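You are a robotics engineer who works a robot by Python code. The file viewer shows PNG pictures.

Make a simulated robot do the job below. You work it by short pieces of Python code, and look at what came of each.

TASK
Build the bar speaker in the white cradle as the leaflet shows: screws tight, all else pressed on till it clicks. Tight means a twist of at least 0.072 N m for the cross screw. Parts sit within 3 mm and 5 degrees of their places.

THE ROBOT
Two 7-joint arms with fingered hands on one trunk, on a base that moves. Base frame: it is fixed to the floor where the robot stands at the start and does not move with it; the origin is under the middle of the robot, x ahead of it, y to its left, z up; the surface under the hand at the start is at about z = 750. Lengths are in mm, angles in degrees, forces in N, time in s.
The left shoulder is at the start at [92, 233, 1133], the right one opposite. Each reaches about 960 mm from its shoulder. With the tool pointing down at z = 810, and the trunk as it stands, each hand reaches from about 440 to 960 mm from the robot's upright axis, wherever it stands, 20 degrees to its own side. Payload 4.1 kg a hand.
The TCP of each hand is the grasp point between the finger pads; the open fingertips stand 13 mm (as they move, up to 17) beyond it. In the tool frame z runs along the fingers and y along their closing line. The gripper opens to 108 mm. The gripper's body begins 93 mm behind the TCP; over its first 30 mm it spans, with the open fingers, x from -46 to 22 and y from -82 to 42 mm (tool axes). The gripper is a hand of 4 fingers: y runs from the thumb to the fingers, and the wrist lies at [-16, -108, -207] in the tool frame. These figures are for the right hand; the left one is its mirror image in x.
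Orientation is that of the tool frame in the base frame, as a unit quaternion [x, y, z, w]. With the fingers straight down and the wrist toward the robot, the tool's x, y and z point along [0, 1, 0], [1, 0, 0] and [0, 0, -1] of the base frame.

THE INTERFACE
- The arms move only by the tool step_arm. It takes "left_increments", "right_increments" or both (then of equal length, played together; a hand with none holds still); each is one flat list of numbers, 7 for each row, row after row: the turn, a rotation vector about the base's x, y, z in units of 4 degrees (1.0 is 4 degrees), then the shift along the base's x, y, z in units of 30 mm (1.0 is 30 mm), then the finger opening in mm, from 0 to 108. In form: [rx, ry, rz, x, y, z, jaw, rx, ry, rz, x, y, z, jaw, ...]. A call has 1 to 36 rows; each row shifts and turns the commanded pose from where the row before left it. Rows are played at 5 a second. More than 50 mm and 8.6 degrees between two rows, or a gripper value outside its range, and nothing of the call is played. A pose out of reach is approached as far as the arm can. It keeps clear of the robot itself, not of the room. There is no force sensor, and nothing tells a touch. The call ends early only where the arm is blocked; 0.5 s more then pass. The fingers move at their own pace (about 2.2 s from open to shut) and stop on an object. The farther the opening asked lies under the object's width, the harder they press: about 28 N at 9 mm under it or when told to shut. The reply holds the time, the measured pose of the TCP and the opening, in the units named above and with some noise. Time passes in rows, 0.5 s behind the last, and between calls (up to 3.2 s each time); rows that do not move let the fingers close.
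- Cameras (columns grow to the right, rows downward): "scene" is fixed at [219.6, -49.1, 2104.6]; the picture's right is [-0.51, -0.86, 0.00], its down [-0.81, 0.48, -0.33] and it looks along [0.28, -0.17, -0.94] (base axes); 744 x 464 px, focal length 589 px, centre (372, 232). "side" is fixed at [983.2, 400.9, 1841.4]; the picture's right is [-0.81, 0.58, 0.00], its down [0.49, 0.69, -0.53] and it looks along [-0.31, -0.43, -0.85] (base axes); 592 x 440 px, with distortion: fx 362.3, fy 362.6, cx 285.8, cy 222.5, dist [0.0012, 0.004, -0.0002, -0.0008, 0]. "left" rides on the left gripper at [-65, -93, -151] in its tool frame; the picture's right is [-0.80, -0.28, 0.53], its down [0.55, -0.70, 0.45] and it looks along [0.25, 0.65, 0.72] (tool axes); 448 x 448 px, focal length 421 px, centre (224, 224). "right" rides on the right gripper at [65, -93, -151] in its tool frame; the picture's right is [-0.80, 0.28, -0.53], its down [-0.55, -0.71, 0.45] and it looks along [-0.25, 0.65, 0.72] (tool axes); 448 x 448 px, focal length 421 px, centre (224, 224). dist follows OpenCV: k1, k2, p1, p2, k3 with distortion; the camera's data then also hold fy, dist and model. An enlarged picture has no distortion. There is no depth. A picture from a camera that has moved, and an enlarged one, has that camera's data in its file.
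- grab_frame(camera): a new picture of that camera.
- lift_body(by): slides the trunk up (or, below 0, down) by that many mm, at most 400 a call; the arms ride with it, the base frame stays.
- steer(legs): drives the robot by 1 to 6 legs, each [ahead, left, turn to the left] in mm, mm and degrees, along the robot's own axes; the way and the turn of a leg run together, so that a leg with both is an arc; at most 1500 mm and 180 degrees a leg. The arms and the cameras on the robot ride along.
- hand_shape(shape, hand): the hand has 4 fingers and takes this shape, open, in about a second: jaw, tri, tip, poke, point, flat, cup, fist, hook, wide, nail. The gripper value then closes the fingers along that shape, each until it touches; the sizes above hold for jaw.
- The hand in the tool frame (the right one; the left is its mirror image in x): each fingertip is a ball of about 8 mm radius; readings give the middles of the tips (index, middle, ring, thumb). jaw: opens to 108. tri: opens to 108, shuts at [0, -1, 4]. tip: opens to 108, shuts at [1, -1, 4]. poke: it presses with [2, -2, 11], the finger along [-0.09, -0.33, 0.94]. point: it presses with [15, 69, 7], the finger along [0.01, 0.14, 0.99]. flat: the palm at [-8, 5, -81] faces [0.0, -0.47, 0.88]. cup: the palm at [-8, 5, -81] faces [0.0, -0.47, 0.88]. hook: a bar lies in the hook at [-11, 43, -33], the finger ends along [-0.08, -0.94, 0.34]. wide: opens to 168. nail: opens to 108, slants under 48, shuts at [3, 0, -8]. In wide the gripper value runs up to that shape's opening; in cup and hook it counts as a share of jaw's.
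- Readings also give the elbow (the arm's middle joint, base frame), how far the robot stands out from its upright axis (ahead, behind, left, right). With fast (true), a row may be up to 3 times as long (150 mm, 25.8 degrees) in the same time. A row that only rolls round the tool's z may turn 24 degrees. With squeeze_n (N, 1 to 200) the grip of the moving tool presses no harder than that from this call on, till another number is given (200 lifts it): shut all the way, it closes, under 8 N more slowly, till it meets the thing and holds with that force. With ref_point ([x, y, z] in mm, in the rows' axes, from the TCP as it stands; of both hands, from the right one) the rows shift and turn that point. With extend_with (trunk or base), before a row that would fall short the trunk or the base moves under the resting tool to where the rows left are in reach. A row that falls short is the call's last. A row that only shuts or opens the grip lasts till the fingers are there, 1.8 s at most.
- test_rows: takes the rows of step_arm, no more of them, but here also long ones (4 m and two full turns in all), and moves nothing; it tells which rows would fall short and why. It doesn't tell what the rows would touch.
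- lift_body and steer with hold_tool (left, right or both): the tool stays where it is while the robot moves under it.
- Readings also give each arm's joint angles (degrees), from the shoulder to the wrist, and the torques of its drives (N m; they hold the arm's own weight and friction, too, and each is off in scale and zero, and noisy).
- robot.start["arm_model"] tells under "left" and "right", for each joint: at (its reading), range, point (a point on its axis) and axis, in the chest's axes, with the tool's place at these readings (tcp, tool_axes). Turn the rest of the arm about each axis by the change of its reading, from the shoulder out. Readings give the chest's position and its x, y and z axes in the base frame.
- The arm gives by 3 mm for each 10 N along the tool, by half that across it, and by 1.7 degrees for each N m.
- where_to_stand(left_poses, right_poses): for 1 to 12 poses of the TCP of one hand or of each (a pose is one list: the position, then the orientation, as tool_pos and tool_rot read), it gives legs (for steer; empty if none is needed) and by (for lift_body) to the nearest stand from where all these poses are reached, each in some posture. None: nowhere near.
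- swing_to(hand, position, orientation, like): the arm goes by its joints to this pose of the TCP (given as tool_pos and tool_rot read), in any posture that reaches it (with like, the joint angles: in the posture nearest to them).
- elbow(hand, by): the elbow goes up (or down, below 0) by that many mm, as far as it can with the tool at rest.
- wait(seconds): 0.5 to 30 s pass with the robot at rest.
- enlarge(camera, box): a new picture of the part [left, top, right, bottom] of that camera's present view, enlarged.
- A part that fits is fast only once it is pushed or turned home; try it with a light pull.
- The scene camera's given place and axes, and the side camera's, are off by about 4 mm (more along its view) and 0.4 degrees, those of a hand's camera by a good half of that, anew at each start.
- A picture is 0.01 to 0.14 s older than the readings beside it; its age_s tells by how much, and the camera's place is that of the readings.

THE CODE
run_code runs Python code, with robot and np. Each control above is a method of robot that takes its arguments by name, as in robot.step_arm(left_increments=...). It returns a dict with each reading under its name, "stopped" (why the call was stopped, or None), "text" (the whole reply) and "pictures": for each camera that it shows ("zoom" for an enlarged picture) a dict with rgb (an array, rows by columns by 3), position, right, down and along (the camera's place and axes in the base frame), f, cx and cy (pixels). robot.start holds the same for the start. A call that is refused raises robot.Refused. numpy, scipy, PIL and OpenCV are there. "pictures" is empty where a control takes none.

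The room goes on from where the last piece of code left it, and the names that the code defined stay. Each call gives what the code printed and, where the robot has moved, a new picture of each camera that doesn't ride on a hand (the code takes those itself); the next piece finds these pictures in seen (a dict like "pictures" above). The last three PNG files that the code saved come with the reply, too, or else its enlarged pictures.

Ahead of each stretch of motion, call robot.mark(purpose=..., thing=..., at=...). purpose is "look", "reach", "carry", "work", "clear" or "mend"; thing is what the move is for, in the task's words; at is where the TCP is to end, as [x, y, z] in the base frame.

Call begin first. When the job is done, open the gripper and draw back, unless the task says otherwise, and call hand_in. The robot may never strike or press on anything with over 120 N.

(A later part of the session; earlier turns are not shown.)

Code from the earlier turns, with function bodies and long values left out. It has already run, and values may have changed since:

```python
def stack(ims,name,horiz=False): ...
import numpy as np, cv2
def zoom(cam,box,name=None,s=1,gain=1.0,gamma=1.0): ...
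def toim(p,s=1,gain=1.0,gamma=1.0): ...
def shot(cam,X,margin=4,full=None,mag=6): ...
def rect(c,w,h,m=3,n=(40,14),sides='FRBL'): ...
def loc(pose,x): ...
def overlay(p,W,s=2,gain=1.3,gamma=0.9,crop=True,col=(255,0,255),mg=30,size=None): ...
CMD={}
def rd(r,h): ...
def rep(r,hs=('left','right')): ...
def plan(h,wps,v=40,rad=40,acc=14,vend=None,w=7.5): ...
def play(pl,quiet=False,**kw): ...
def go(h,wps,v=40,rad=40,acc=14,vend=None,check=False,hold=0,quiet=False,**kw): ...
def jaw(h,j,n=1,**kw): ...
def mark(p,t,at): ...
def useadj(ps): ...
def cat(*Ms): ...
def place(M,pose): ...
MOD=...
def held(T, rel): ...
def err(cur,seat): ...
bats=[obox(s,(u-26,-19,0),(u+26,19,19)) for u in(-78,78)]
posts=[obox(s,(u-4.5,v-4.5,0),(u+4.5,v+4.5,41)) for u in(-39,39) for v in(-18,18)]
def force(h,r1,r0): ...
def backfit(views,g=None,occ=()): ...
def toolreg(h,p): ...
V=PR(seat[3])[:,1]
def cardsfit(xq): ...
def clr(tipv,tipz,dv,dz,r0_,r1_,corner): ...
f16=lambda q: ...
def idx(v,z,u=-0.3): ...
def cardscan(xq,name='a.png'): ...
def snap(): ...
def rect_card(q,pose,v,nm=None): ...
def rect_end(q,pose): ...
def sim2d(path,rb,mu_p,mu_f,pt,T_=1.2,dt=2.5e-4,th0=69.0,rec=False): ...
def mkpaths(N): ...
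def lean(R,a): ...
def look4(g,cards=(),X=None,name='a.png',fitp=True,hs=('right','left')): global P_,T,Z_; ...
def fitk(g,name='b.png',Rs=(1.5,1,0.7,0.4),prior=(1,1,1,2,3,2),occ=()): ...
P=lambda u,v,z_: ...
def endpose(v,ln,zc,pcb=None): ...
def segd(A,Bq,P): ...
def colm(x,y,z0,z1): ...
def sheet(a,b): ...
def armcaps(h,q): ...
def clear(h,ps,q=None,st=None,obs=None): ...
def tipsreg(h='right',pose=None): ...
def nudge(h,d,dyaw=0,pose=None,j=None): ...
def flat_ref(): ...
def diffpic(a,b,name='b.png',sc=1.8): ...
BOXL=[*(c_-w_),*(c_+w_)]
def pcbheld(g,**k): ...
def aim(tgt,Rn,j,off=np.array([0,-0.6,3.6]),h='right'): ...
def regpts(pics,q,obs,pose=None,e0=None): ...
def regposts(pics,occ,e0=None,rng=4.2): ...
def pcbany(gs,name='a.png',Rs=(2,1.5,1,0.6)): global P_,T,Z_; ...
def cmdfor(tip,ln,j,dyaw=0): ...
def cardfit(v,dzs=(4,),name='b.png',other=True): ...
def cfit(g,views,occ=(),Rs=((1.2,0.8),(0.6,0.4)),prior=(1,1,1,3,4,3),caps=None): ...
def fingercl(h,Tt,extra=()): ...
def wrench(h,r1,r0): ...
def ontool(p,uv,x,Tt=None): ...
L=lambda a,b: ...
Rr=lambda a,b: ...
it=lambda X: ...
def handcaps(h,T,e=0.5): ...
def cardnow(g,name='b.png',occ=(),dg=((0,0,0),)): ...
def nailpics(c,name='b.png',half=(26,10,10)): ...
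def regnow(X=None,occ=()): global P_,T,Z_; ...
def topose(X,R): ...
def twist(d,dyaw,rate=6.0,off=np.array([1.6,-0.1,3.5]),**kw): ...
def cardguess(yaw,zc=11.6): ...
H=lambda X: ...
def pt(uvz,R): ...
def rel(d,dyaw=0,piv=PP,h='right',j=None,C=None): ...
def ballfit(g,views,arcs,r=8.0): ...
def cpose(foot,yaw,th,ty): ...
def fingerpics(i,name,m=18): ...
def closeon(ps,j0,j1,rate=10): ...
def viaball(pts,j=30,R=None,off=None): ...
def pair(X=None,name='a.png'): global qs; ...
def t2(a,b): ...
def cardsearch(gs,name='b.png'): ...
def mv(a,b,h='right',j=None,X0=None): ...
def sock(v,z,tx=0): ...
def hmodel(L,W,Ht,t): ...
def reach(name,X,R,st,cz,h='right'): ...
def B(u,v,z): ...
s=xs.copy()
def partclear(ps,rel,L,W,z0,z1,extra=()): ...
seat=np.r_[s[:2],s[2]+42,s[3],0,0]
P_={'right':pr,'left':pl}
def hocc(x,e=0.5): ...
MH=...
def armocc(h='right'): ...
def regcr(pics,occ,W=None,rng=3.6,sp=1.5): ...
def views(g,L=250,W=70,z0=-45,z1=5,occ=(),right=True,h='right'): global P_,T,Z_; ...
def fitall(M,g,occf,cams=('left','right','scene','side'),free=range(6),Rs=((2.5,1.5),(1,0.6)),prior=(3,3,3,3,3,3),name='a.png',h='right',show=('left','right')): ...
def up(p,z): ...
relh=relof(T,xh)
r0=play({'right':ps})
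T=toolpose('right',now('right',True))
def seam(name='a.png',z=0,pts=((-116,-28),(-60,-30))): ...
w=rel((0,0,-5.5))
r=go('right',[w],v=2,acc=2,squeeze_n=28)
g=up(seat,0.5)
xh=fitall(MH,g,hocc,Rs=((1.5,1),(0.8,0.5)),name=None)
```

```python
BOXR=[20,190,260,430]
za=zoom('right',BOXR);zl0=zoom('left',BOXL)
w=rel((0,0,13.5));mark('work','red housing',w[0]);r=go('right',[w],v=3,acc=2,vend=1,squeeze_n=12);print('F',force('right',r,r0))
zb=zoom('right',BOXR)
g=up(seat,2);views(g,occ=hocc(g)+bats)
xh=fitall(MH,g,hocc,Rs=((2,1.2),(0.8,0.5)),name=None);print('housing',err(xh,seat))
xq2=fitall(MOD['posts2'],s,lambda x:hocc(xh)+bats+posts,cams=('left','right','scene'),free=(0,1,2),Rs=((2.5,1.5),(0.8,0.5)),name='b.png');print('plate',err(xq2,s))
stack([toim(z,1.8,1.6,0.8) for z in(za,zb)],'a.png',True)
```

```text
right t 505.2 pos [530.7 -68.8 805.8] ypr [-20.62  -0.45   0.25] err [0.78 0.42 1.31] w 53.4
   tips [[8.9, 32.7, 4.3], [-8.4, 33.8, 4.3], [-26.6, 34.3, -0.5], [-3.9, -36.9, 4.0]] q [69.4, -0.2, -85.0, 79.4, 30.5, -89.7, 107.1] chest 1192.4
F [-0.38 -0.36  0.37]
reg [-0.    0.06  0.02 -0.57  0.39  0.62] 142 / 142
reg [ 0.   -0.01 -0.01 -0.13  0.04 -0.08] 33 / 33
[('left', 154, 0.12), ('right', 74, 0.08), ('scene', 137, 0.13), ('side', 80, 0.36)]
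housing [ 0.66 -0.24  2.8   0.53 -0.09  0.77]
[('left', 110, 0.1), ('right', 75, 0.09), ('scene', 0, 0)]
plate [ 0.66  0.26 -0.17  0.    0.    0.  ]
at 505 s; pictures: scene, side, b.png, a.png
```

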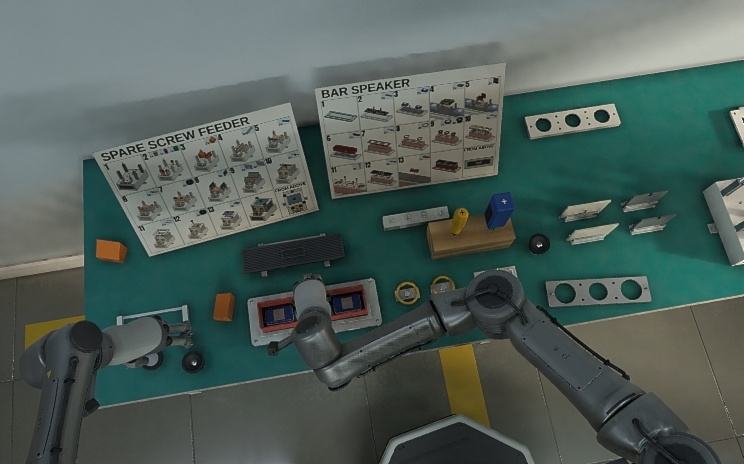

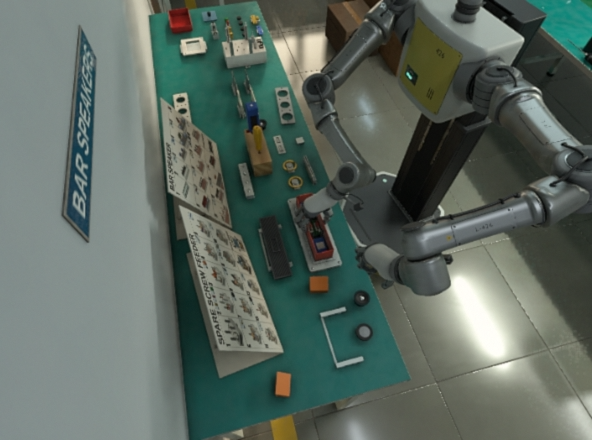

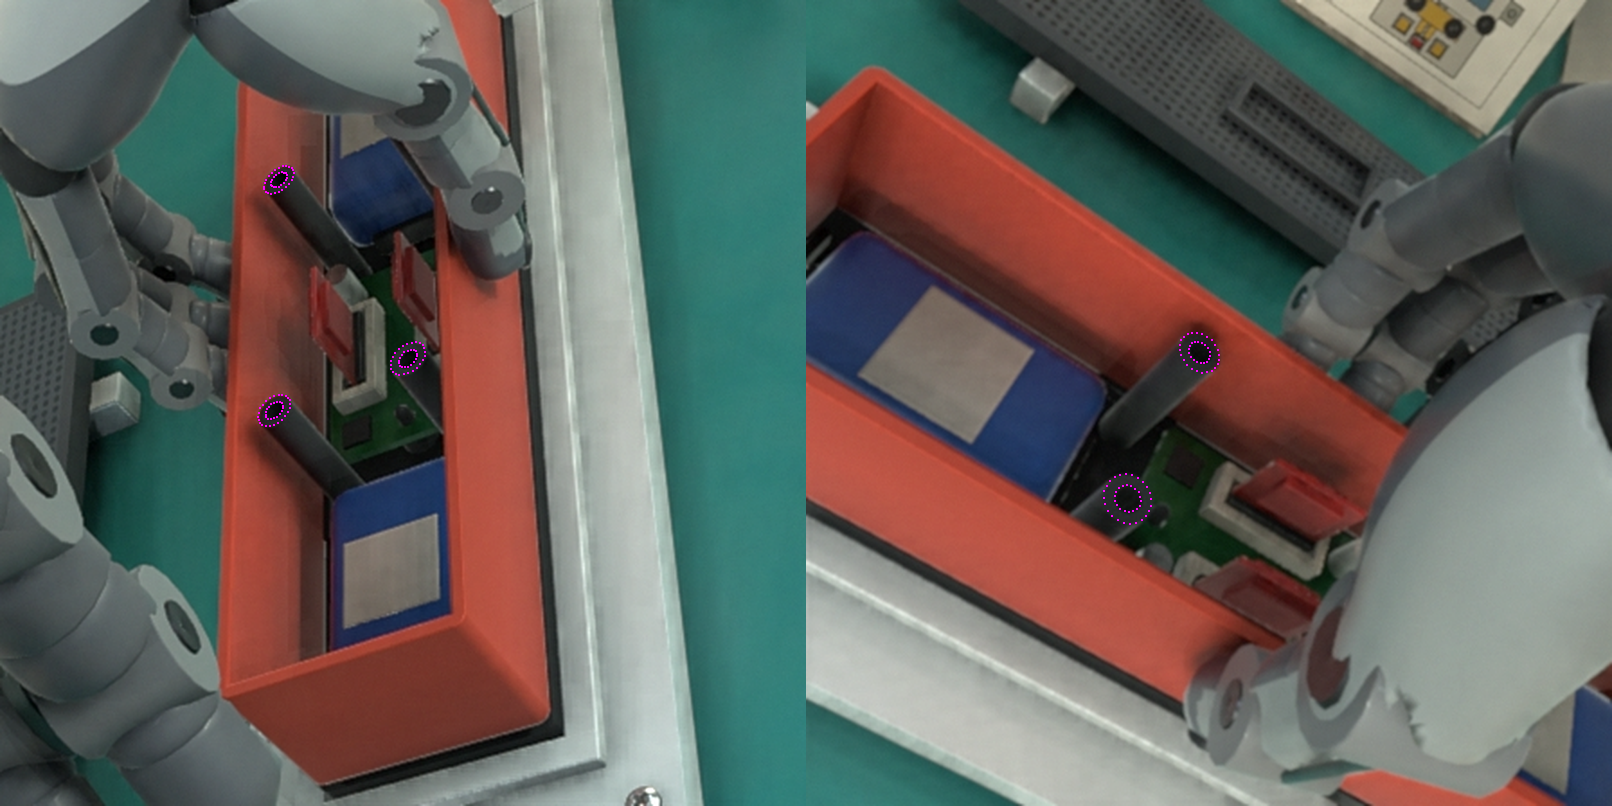

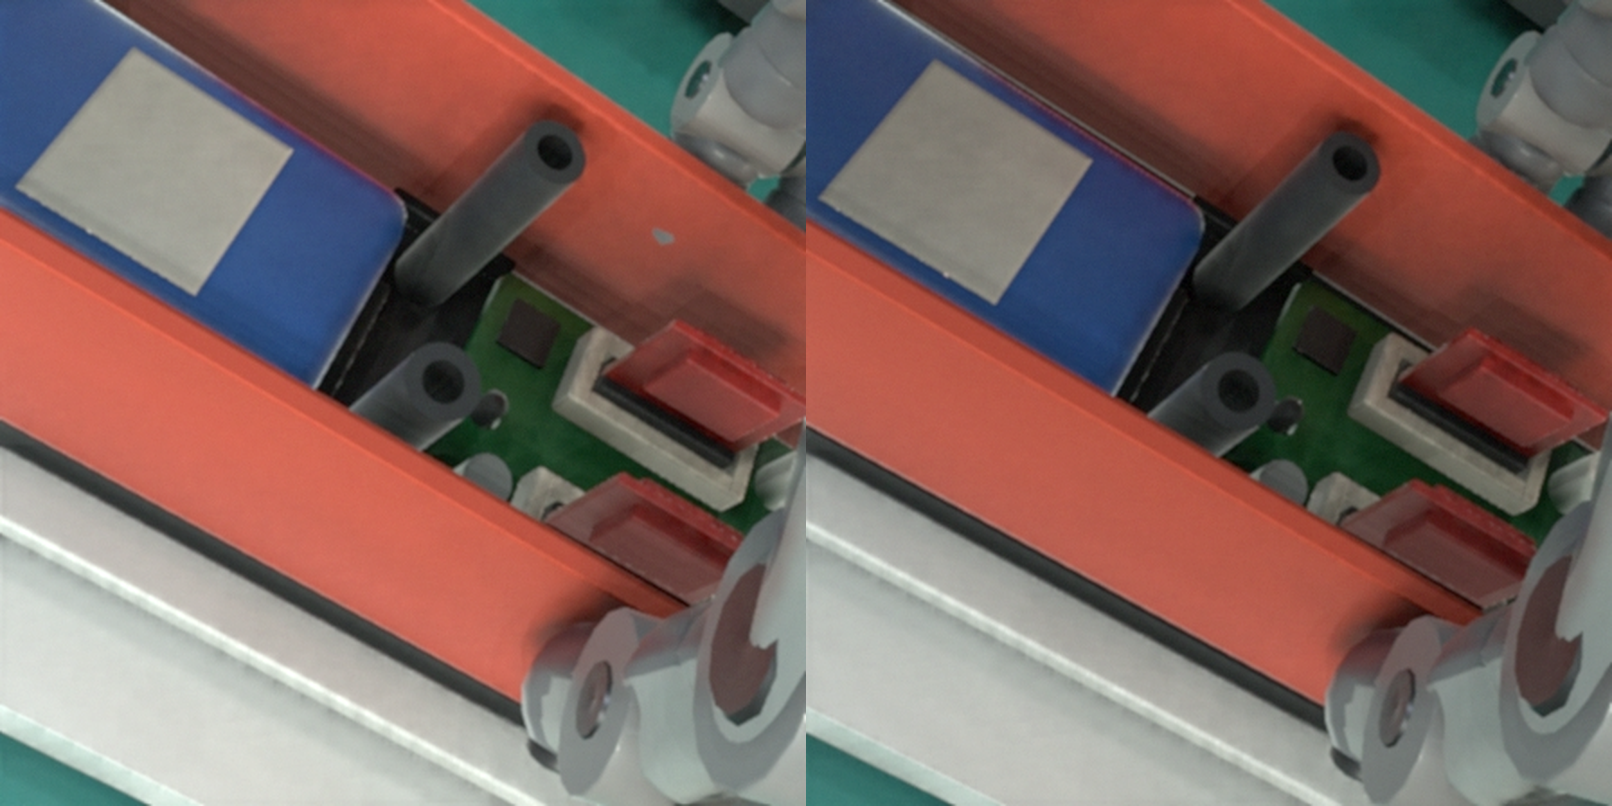

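```python
q=shot('right',loc(s,np.array([(-66,-36,-4),(-54,-24,4)])),full=P_['right']);useadj([q])
ql=shot('left',loc(s,np.array([(-122,-34,-4),(-110,-22,4)])),full=P_['left']);useadj([ql])
sq=np.r_[xq2[:2],s[2:]]
Wl=place(cat(rect((0,0,0),240,60,4,(200,60)),rect((0,0,-4.1),241.2,61.2,4,(200,60))),sq)
stack([overlay(p,Wl,s=1.8,crop=False,gain=4,gamma=0.8) for p in(ql,q)],'a.png',True)
```

```text
at 505 s; pictures: a.png
```

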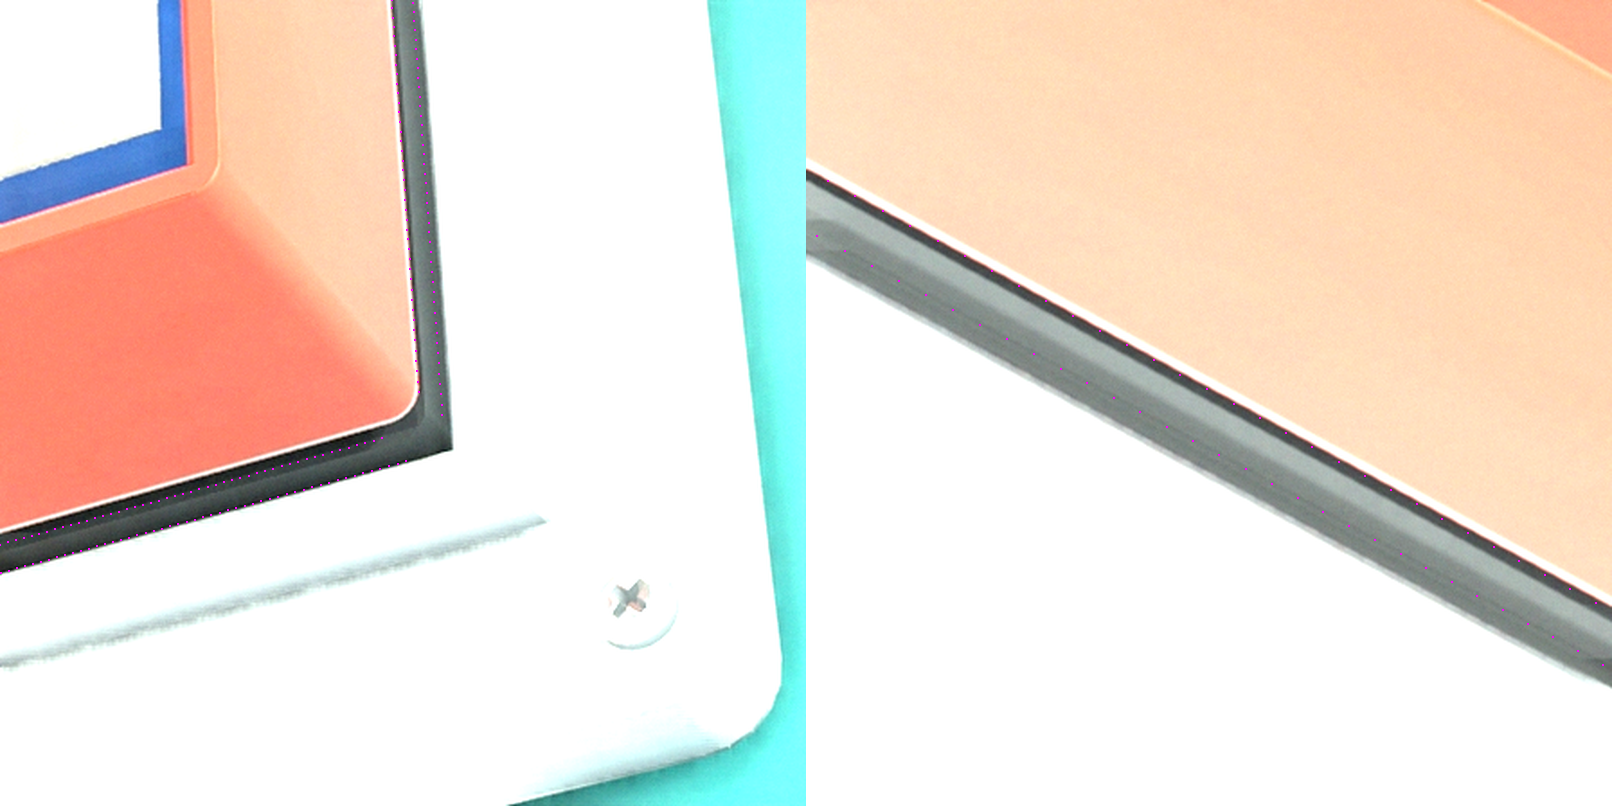

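```python
s=np.r_[xq2[:2],s[2:]];seat=np.r_[s[:2],s[2]+42.0,s[3],0,0]
w=mv(xh,up(seat,9));mark('work','red housing',w[0]);r0=go('right',[w],v=3,acc=3,quiet=True,squeeze_n=16)
def meas(g,name=None,M=None,occf=None):
    M=MH if M is None else M;occf=hocc if occf is None else occf
    views(g,occ=occf(g)+bats);x=fitall(M,g,occf,Rs=((2,1.2),(0.8,0.5)),name=name);print('part',err(x,seat));return x
xh=meas(up(seat,9))
w=mv(xh,up(seat,2.6));r=go('right',[w],v=1.6,acc=2,quiet=True);print('F',force('right',r,r0));xh=meas(up(seat,3),'a.png')
```

```text
reg [ 0.    0.05  0.02 -0.57  0.28  0.58] 147 / 147
reg [-0.01 -0.01  0.03 -0.06  0.02  0.48] 35 / 35
[('left', 156, 0.08), ('right', 74, 0.25), ('scene', 87, 0.29), ('side', 118, 0.26)]
part [ 0.15  0.59  8.41 -0.04  0.12 -0.38]
F [-0.56  0.38 -0.72]
reg [ 0.01  0.05  0.02 -0.53  0.29  0.51] 143 / 145
reg [ 0.01 -0.   -0.04 -1.16  0.45 -0.43] 34 / 34
[('left', 165, 0.13), ('right', 61, 0.09), ('scene', 138, 0.16), ('side', 108, 0.25)]
part [-0.18 -0.72  3.3  -0.07 -0.33 -0.37]
at 508 s; pictures: scene, side, a.png
```

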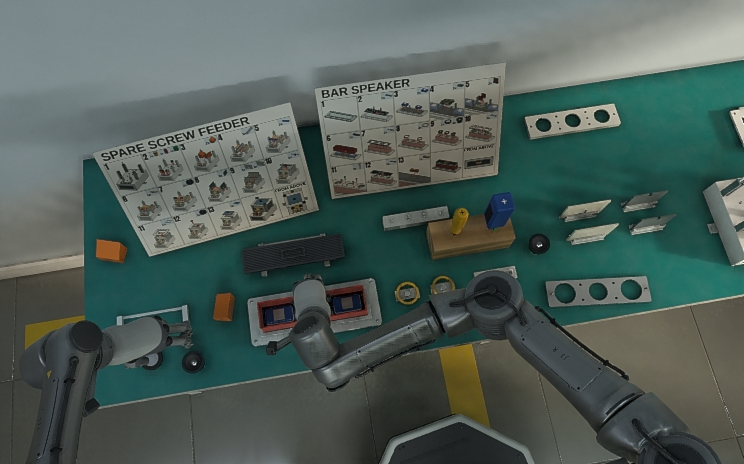

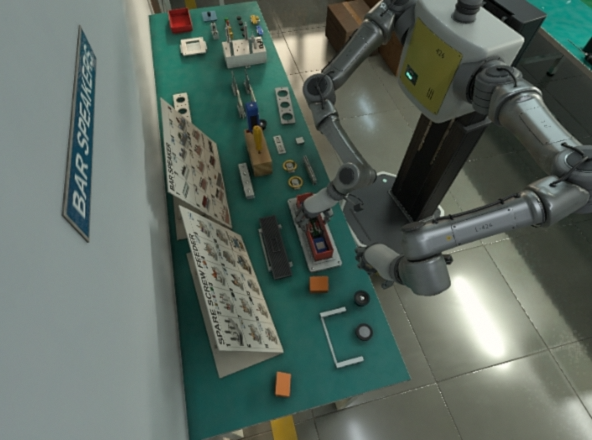

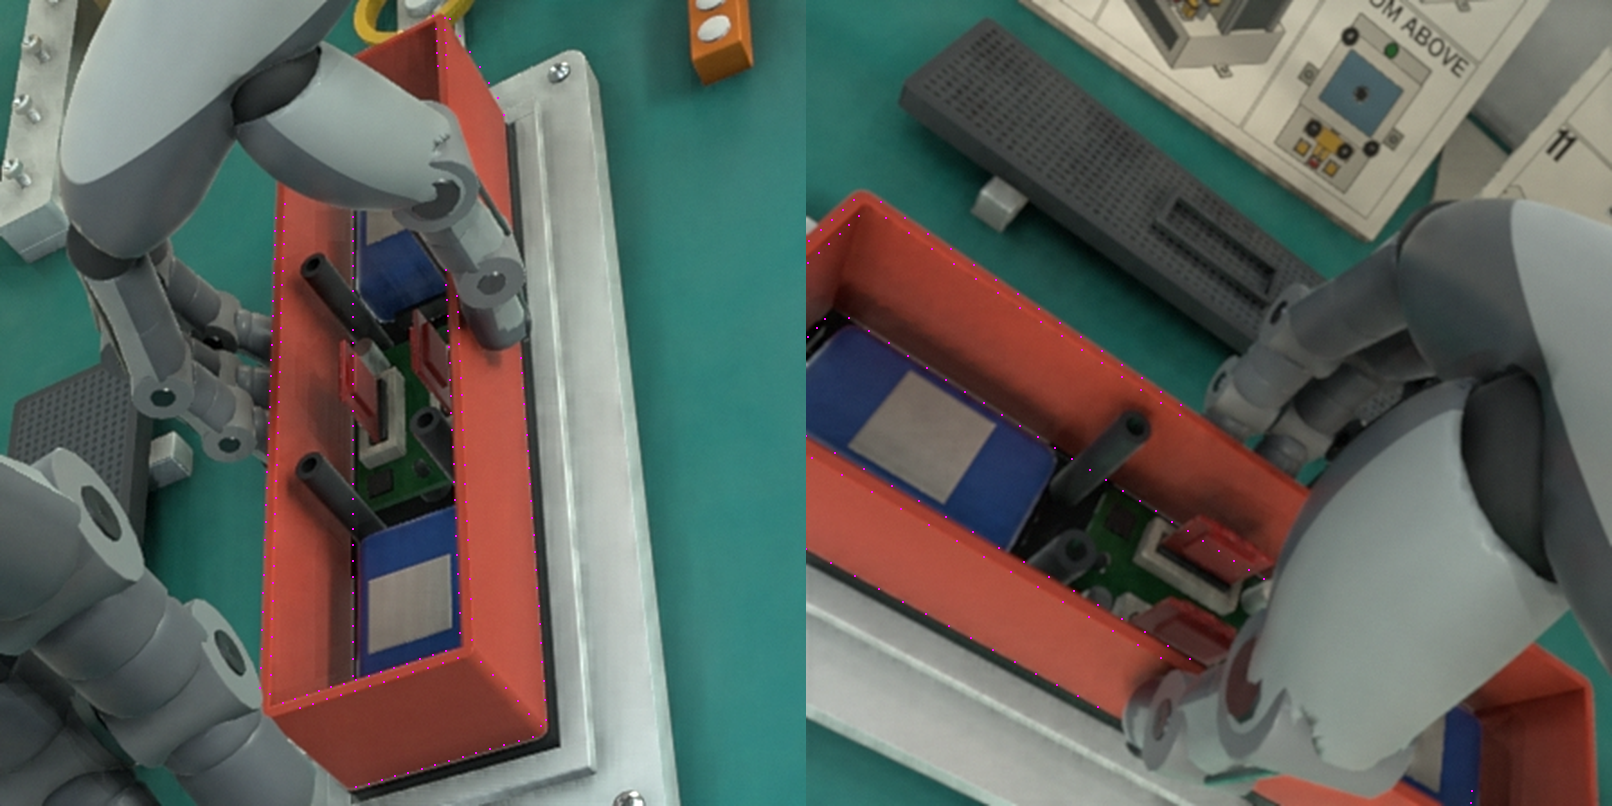

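```python
import io,contextlib
def quietly(f,*a,**k):
    with contextlib.redirect_stdout(io.StringIO()): return f(*a,**k)
g=xh.copy();g[4:6]*=0.6;w=mv(g,up(seat,2.0));w=(w[0]-0.2*V,w[1],0);mark('work','red housing',w[0]-(0,0,3.6))
for i in range(4):
    r=go('right',[w],v=1.3,acc=2,quiet=True);xh=quietly(meas,xh+np.r_[0,0,-0.6,0,0,0]);print('F',force('right',r,r0).round(1),'errz',round(rd(r,'right')[0][2]-CMD['right'][0][2],1),err(xh,seat));w=rel((0,0,-1.2))
```

```text
F [ 0.9 -1.2  1.4] errz 0.7 [ 0.27 -0.16  1.05 -0.02 -0.38  0.11]
F [-0.5  0.1 -1.5] errz 1.0 [ 0.18 -0.67  0.8  -0.42 -0.27 -0.09]
F [-0.6  0.9 -3.6] errz 1.9 [ 0.1  -0.23  0.56 -0.41 -0.5  -0.04]
F [-0.9  0.  -5.6] errz 2.9 [ 0.02 -0.35  0.53 -0.45 -0.38 -0.07]
at 511 s; pictures: scene, side, 3125_zoom.png, 3126_zoom.png, 3127_zoom.png
```

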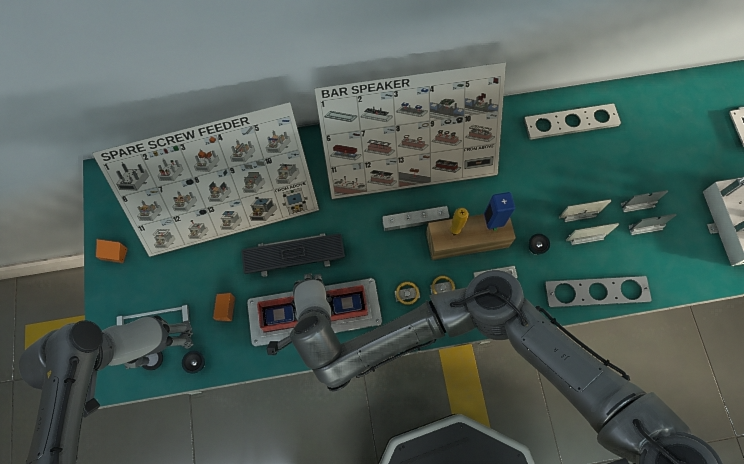

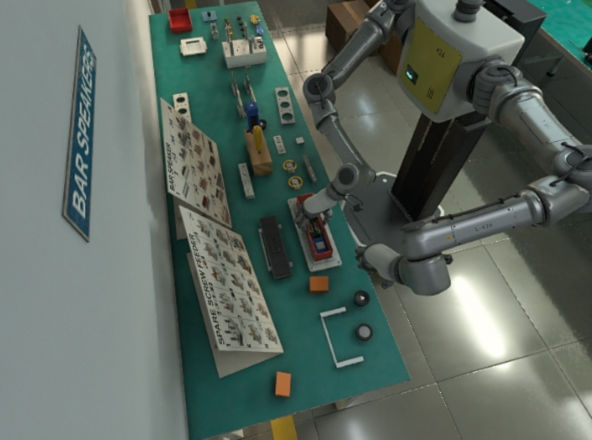

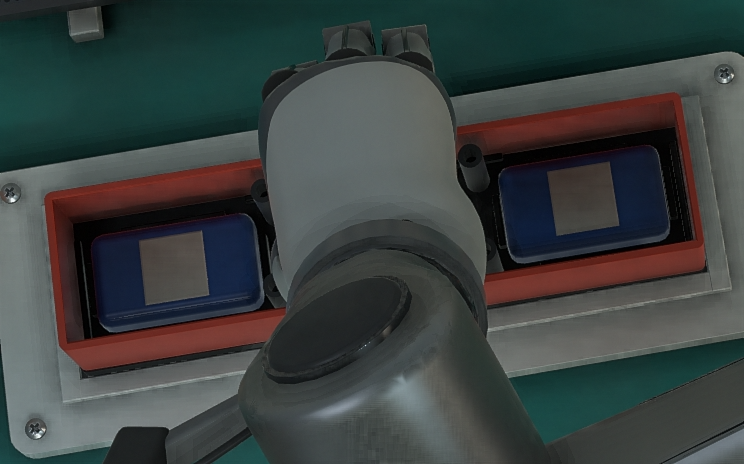

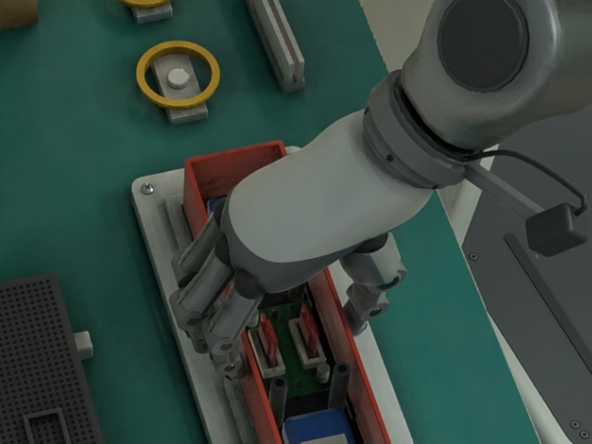

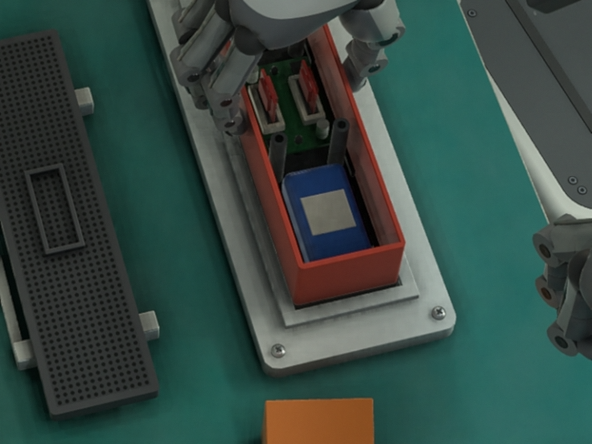

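```python
w=rel((0,0.3,-1.6),0.3,piv=relh[0]);mark('work','red housing',w[0]);r=go('right',[w],v=1.3,acc=2,quiet=True);xh=quietly(meas,xh);print('F',force('right',r,r0).round(1),err(xh,seat))
w=rel((0,0,7.2));mark('work','red housing',w[0]);r=go('right',[w],v=2,acc=2,vend=1,quiet=True);print('F',force('right',r,r0).round(1),'errz',round(rd(r,'right')[0][2]-CMD['right'][0][2],1))
xh=quietly(meas,up(seat,2.5));print('housing',err(xh,seat))
xq2=fitall(MOD['posts2'],s,lambda x:hocc(xh)+bats+posts,cams=('left','right'),free=(0,1,2),Rs=((2.5,1.5),(0.8,0.5)),name='b.png');print('plate',err(xq2,s))
```

```text
F [-1.1  1.1 -7.3] [-0.23 -0.03  0.68 -0.39 -0.49 -0.11]
F [-0.   0.2  0.3] errz -0.1
housing [-0.08 -0.14  3.19  0.06  0.05 -0.07]
[('left', 108, 0.09), ('right', 73, 0.09)]
plate [ 0.32  0.11 -0.2   0.    0.    0.  ]
at 513 s; pictures: scene, side, b.png
```

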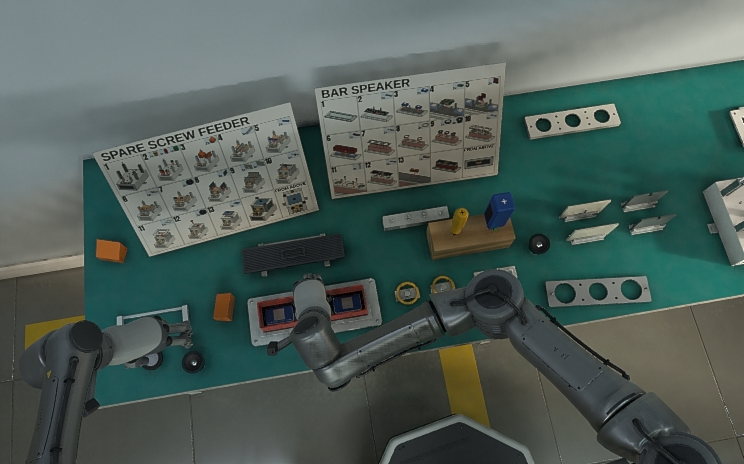

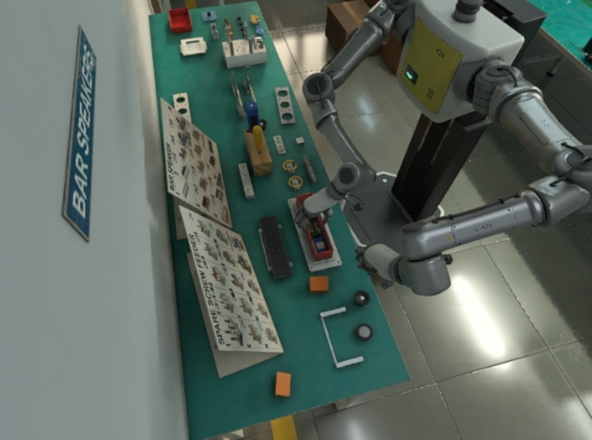

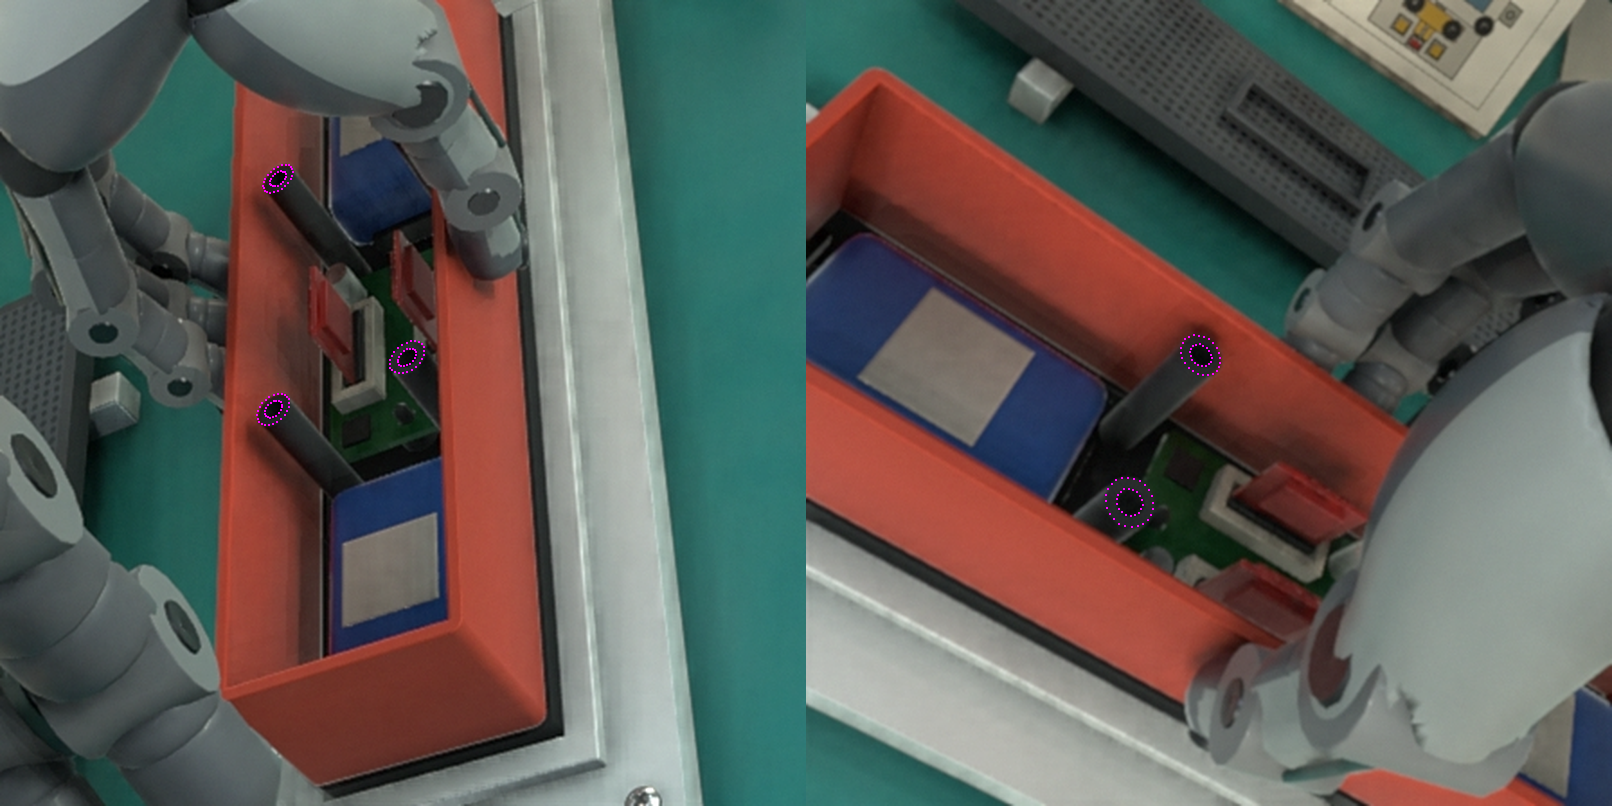

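```python
s=np.r_[xq2[:2],s[2:]];seat=np.r_[s[:2],s[2]+42.0,s[3],0,0]
C1=CMD['right'];wps=[rel((0,0,3.5)),rel((0.2,0,-2.5)),rel((1.6,-1.4,-20))];mark('work','red housing',wps[-1][0])
ps=plan('right',wps[:2],v=2.5,rad=0,acc=3,vend=2);CMD['right']=wps[1];ps+=plan('right',wps[2:],v=3.5,acc=4);CMD['right']=C1;print(len(ps))
r=play({'right':ps},squeeze_n=200);print('F',force('right',r,r0).round(1));xh=quietly(meas,up(seat,0.3));print('housing',err(xh,seat));seam()
```

```text
10
right t 515.3 pos [531.7 -68.4 801.3] ypr [-20.78  -1.05   0.11] err [ 2.98  2.13 15.73] w 49.1
   tips [[8.8, 32.8, 4.0], [-9.3, 32.8, 4.2], [-26.6, 34.3, -0.5], [-2.3, -36.4, 2.9]] q [69.1, -0.8, -85.6, 77.8, 30.0, -88.8, 107.0] chest 1194.2
F [ -0.8   3.3 -34.3]
housing [-0.42  0.03  0.49  0.15 -0.44 -0.1 ]
at 515 s; pictures: scene, side, a.png
```

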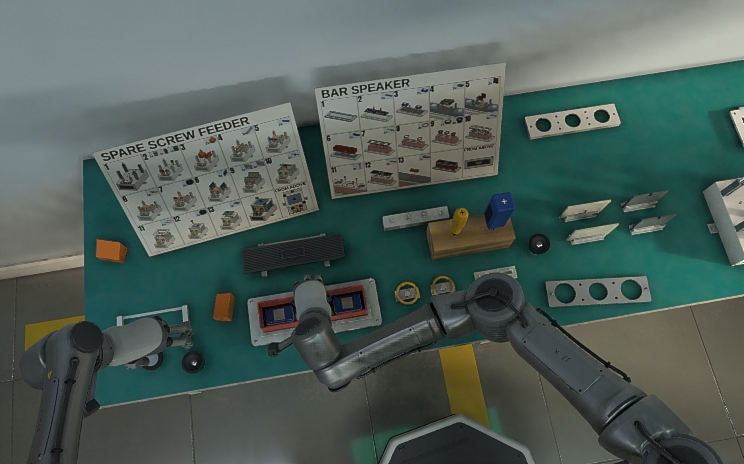

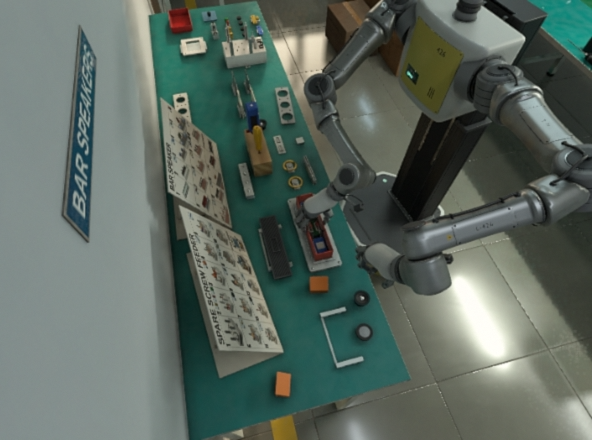

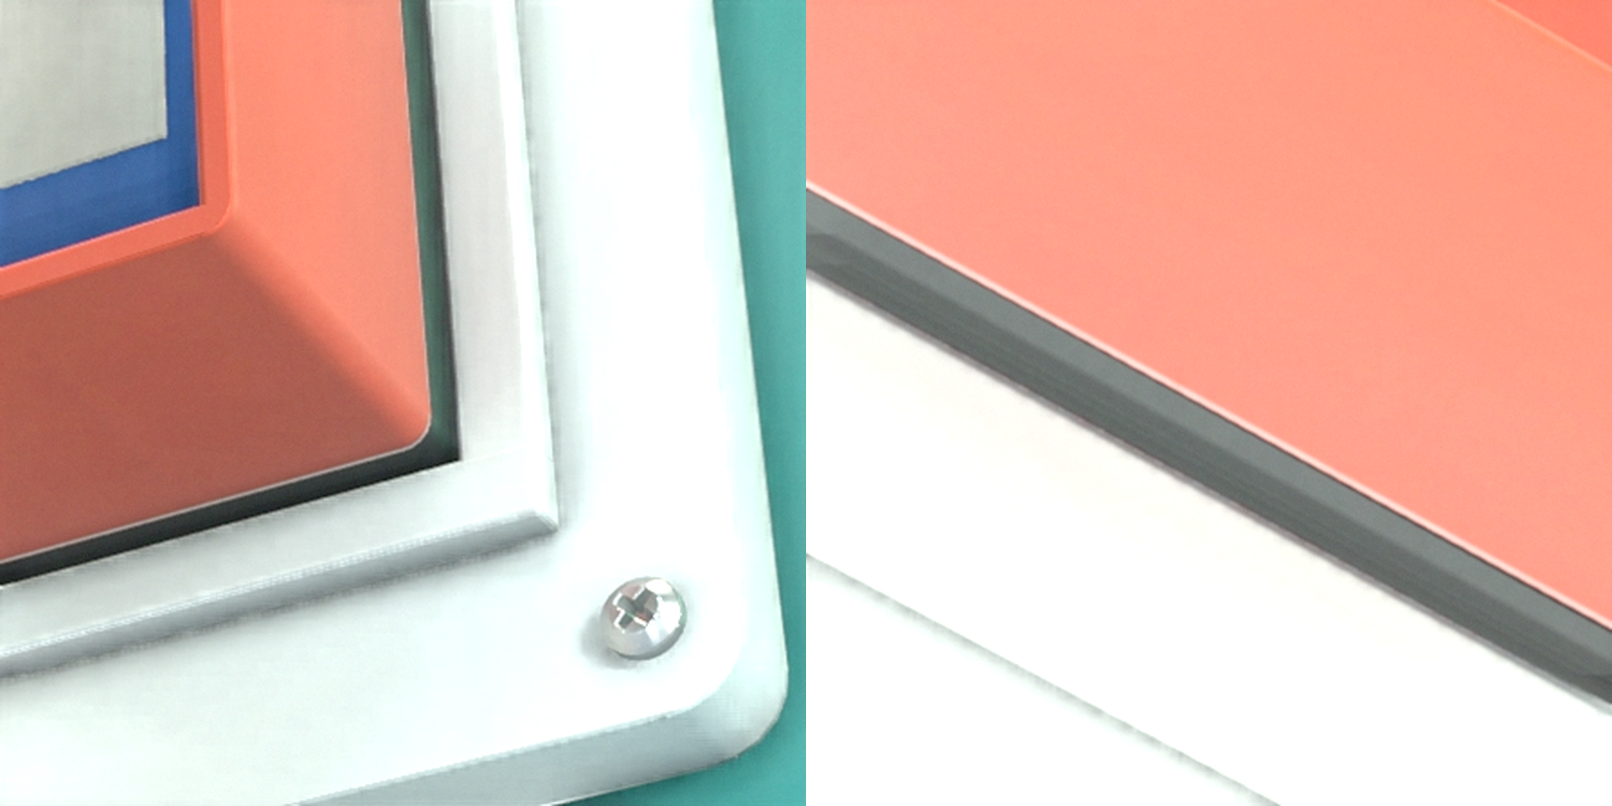

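```python
w=rel((-1.4,1.2,18.3));mark('work','red housing',w[0]);r=go('right',[w],v=4.5,acc=3,vend=1,quiet=True,squeeze_n=16);print('F',force('right',r,r0).round(1),'errz',round(rd(r,'right')[0][2]-CMD['right'][0][2],1))
xh=quietly(meas,up(seat,2));print('housing',err(xh,seat))
xq2=fitall(MOD['posts2'],s,lambda x:hocc(xh)+bats+posts,cams=('left','right'),free=(0,1,2),Rs=((2.5,1.5),(0.8,0.5)),name='b.png');print('plate',err(xq2,s))
```

```text
F [-0.2  0.5 -0.1] errz 1.0
housing [-0.47 -0.19  2.14  0.12 -0.07  0.06]
[('left', 111, 0.05), ('right', 76, 0.05)]
plate [-1.15 -0.7   1.02  0.    0.    0.  ]
at 517 s; pictures: scene, side, b.png
```

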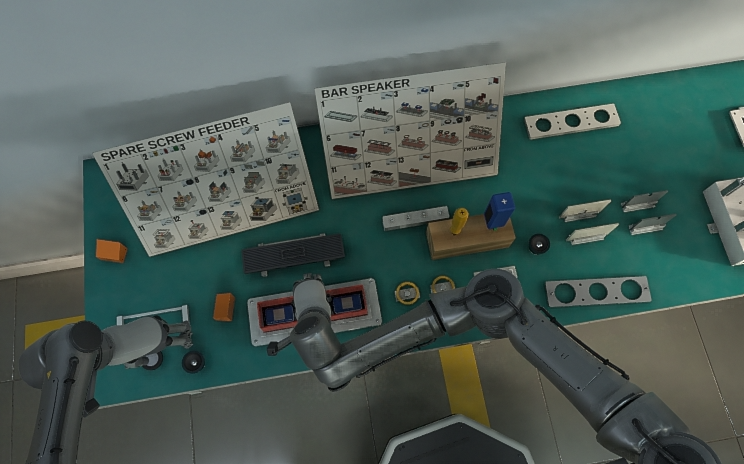

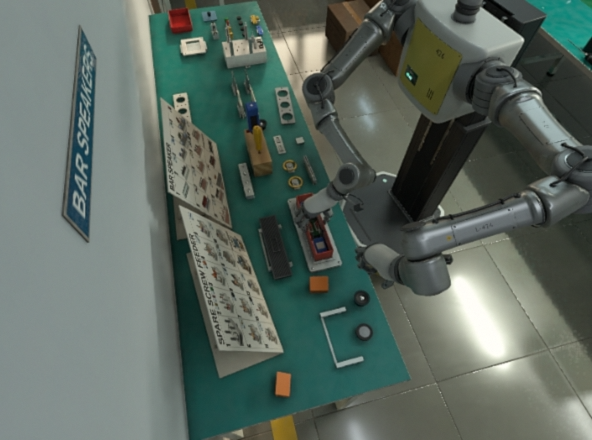

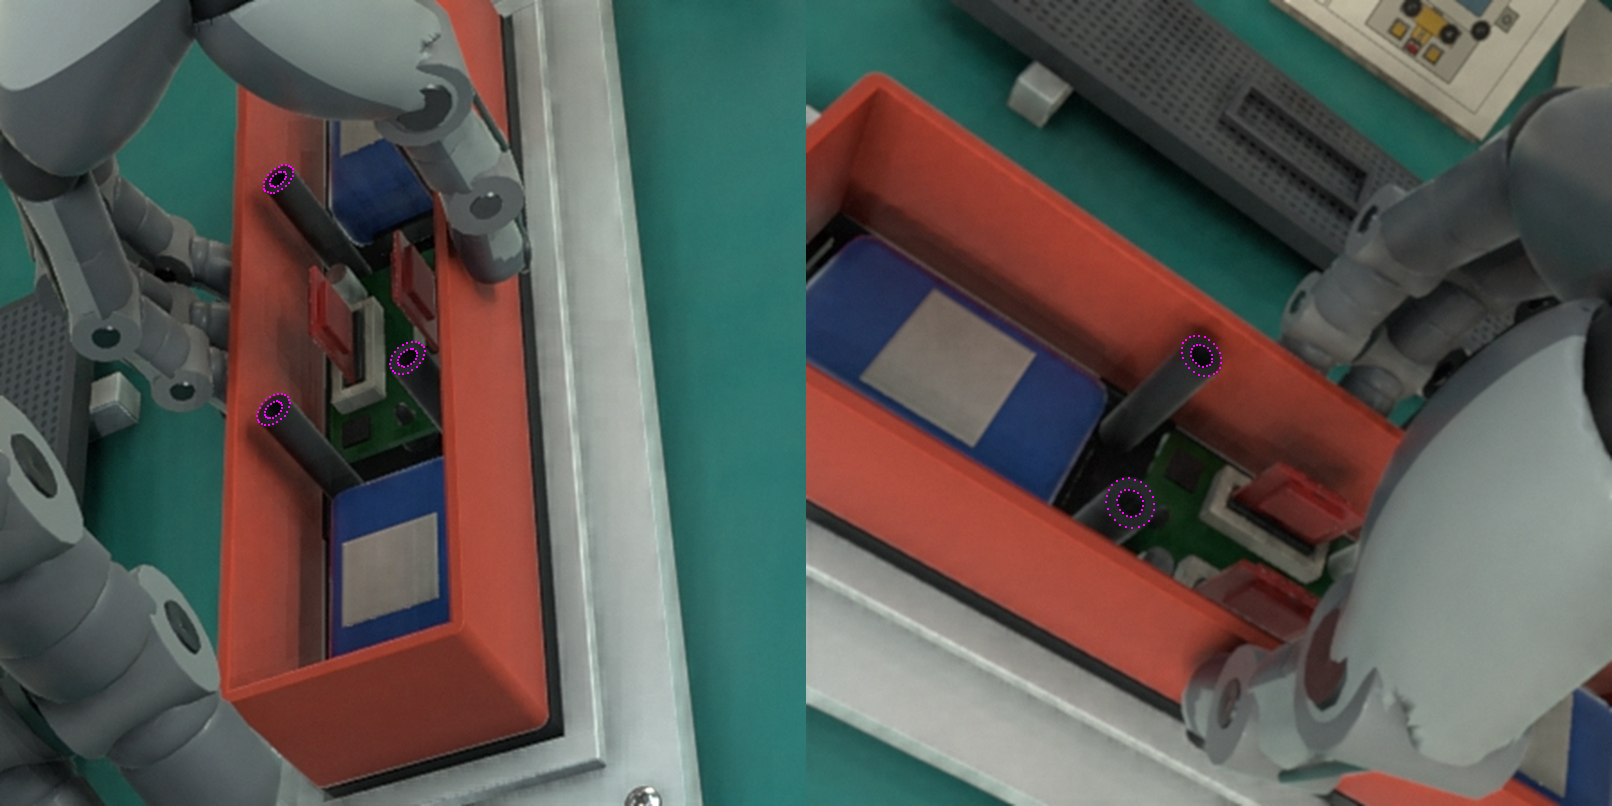

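```python
q=shot('right',loc(s,np.array([(-66,-36,-4),(-54,-24,4)])),full=P_['right']);useadj([q])
ql=shot('left',loc(s,np.array([(-122,-34,-4),(-110,-22,4)])),full=P_['left']);useadj([ql])
Wl=place(cat(rect((0,0,0),240,60,4,(200,60)),rect((0,0,-4.1),241.2,61.2,4,(200,60))),s)
stack([overlay(p,Wl,s=1.8,crop=False,gain=4,gamma=0.8) for p in(ql,q)],'a.png',True)
```

```text
at 517 s; pictures: a.png
```

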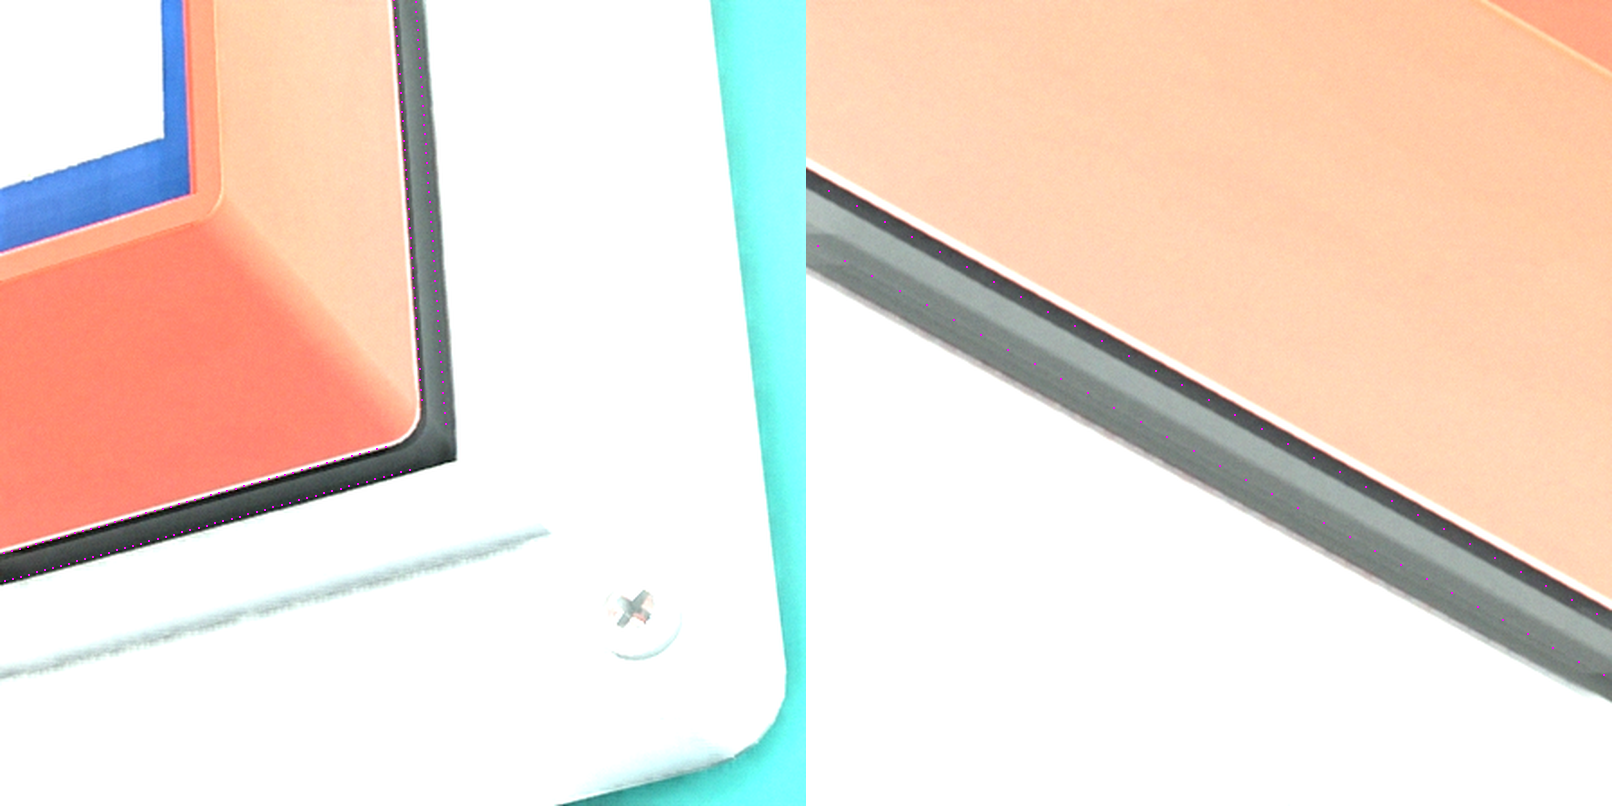

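```python
w=mv(xh,up(seat,-0.9));mark('carry','red housing',w[0]);r=go('right',[w],v=1.5,acc=2,quiet=True)
X1=CMD['right'][0]+(0,0,50);mark('clear','red housing',X1)
r=jaw('right',74,1,quiet=True)
r=go('right',[(X1,None,80)],v=16,acc=7,quiet=True,squeeze_n=200)
r=robot.hand_shape(shape='tri',hand='right');CMD['right']=(*CMD['right'][:2],108);rep(r,('right',))
xh=meas(up(seat,0.5),'a.png')
xq2=fitall(MOD['posts2'],s,lambda x:hocc(xh)+bats+posts,cams=('left','right','scene','side'),free=(0,1,3),Rs=((2.5,1.5),(0.8,0.5)),name='b.png');print('plate',err(xq2,s))
```

```text
right t 521.9 pos [532.  -70.3 852.8] ypr [-21.28  -0.73   0.06] err [ 1.63 -0.12  1.97] w 105.7
   tips [[8.5, 58.2, 4.4], [-8.7, 60.8, 5.2], [-27.0, -8.0, -53.6], [-7.4, -60.7, 2.4]] q [72.6, 1.1, -81.2, 83.5, 33.1, -94.7, 106.2] chest 1189.4
reg [ 0.04  0.04 -0.04  0.14  0.88 -0.45] 144 / 144
reg [-0.    0.    0.02 -1.    0.38  2.1 ] 32 / 32
[('left', 187, 0.12), ('right', 62, 0.19), ('scene', 116, 0.16), ('side', 116, 0.28)]
part [-0.05 -0.06  0.81  0.27 -0.38  0.06]
[('left', 137, 0.12), ('right', 64, 0.15), ('scene', 0, 0), ('side', 73, 0.2)]
plate [-0.02 -0.09  0.   -0.12  0.    0.  ]
at 522 s; pictures: scene, side, a.png, b.png
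```

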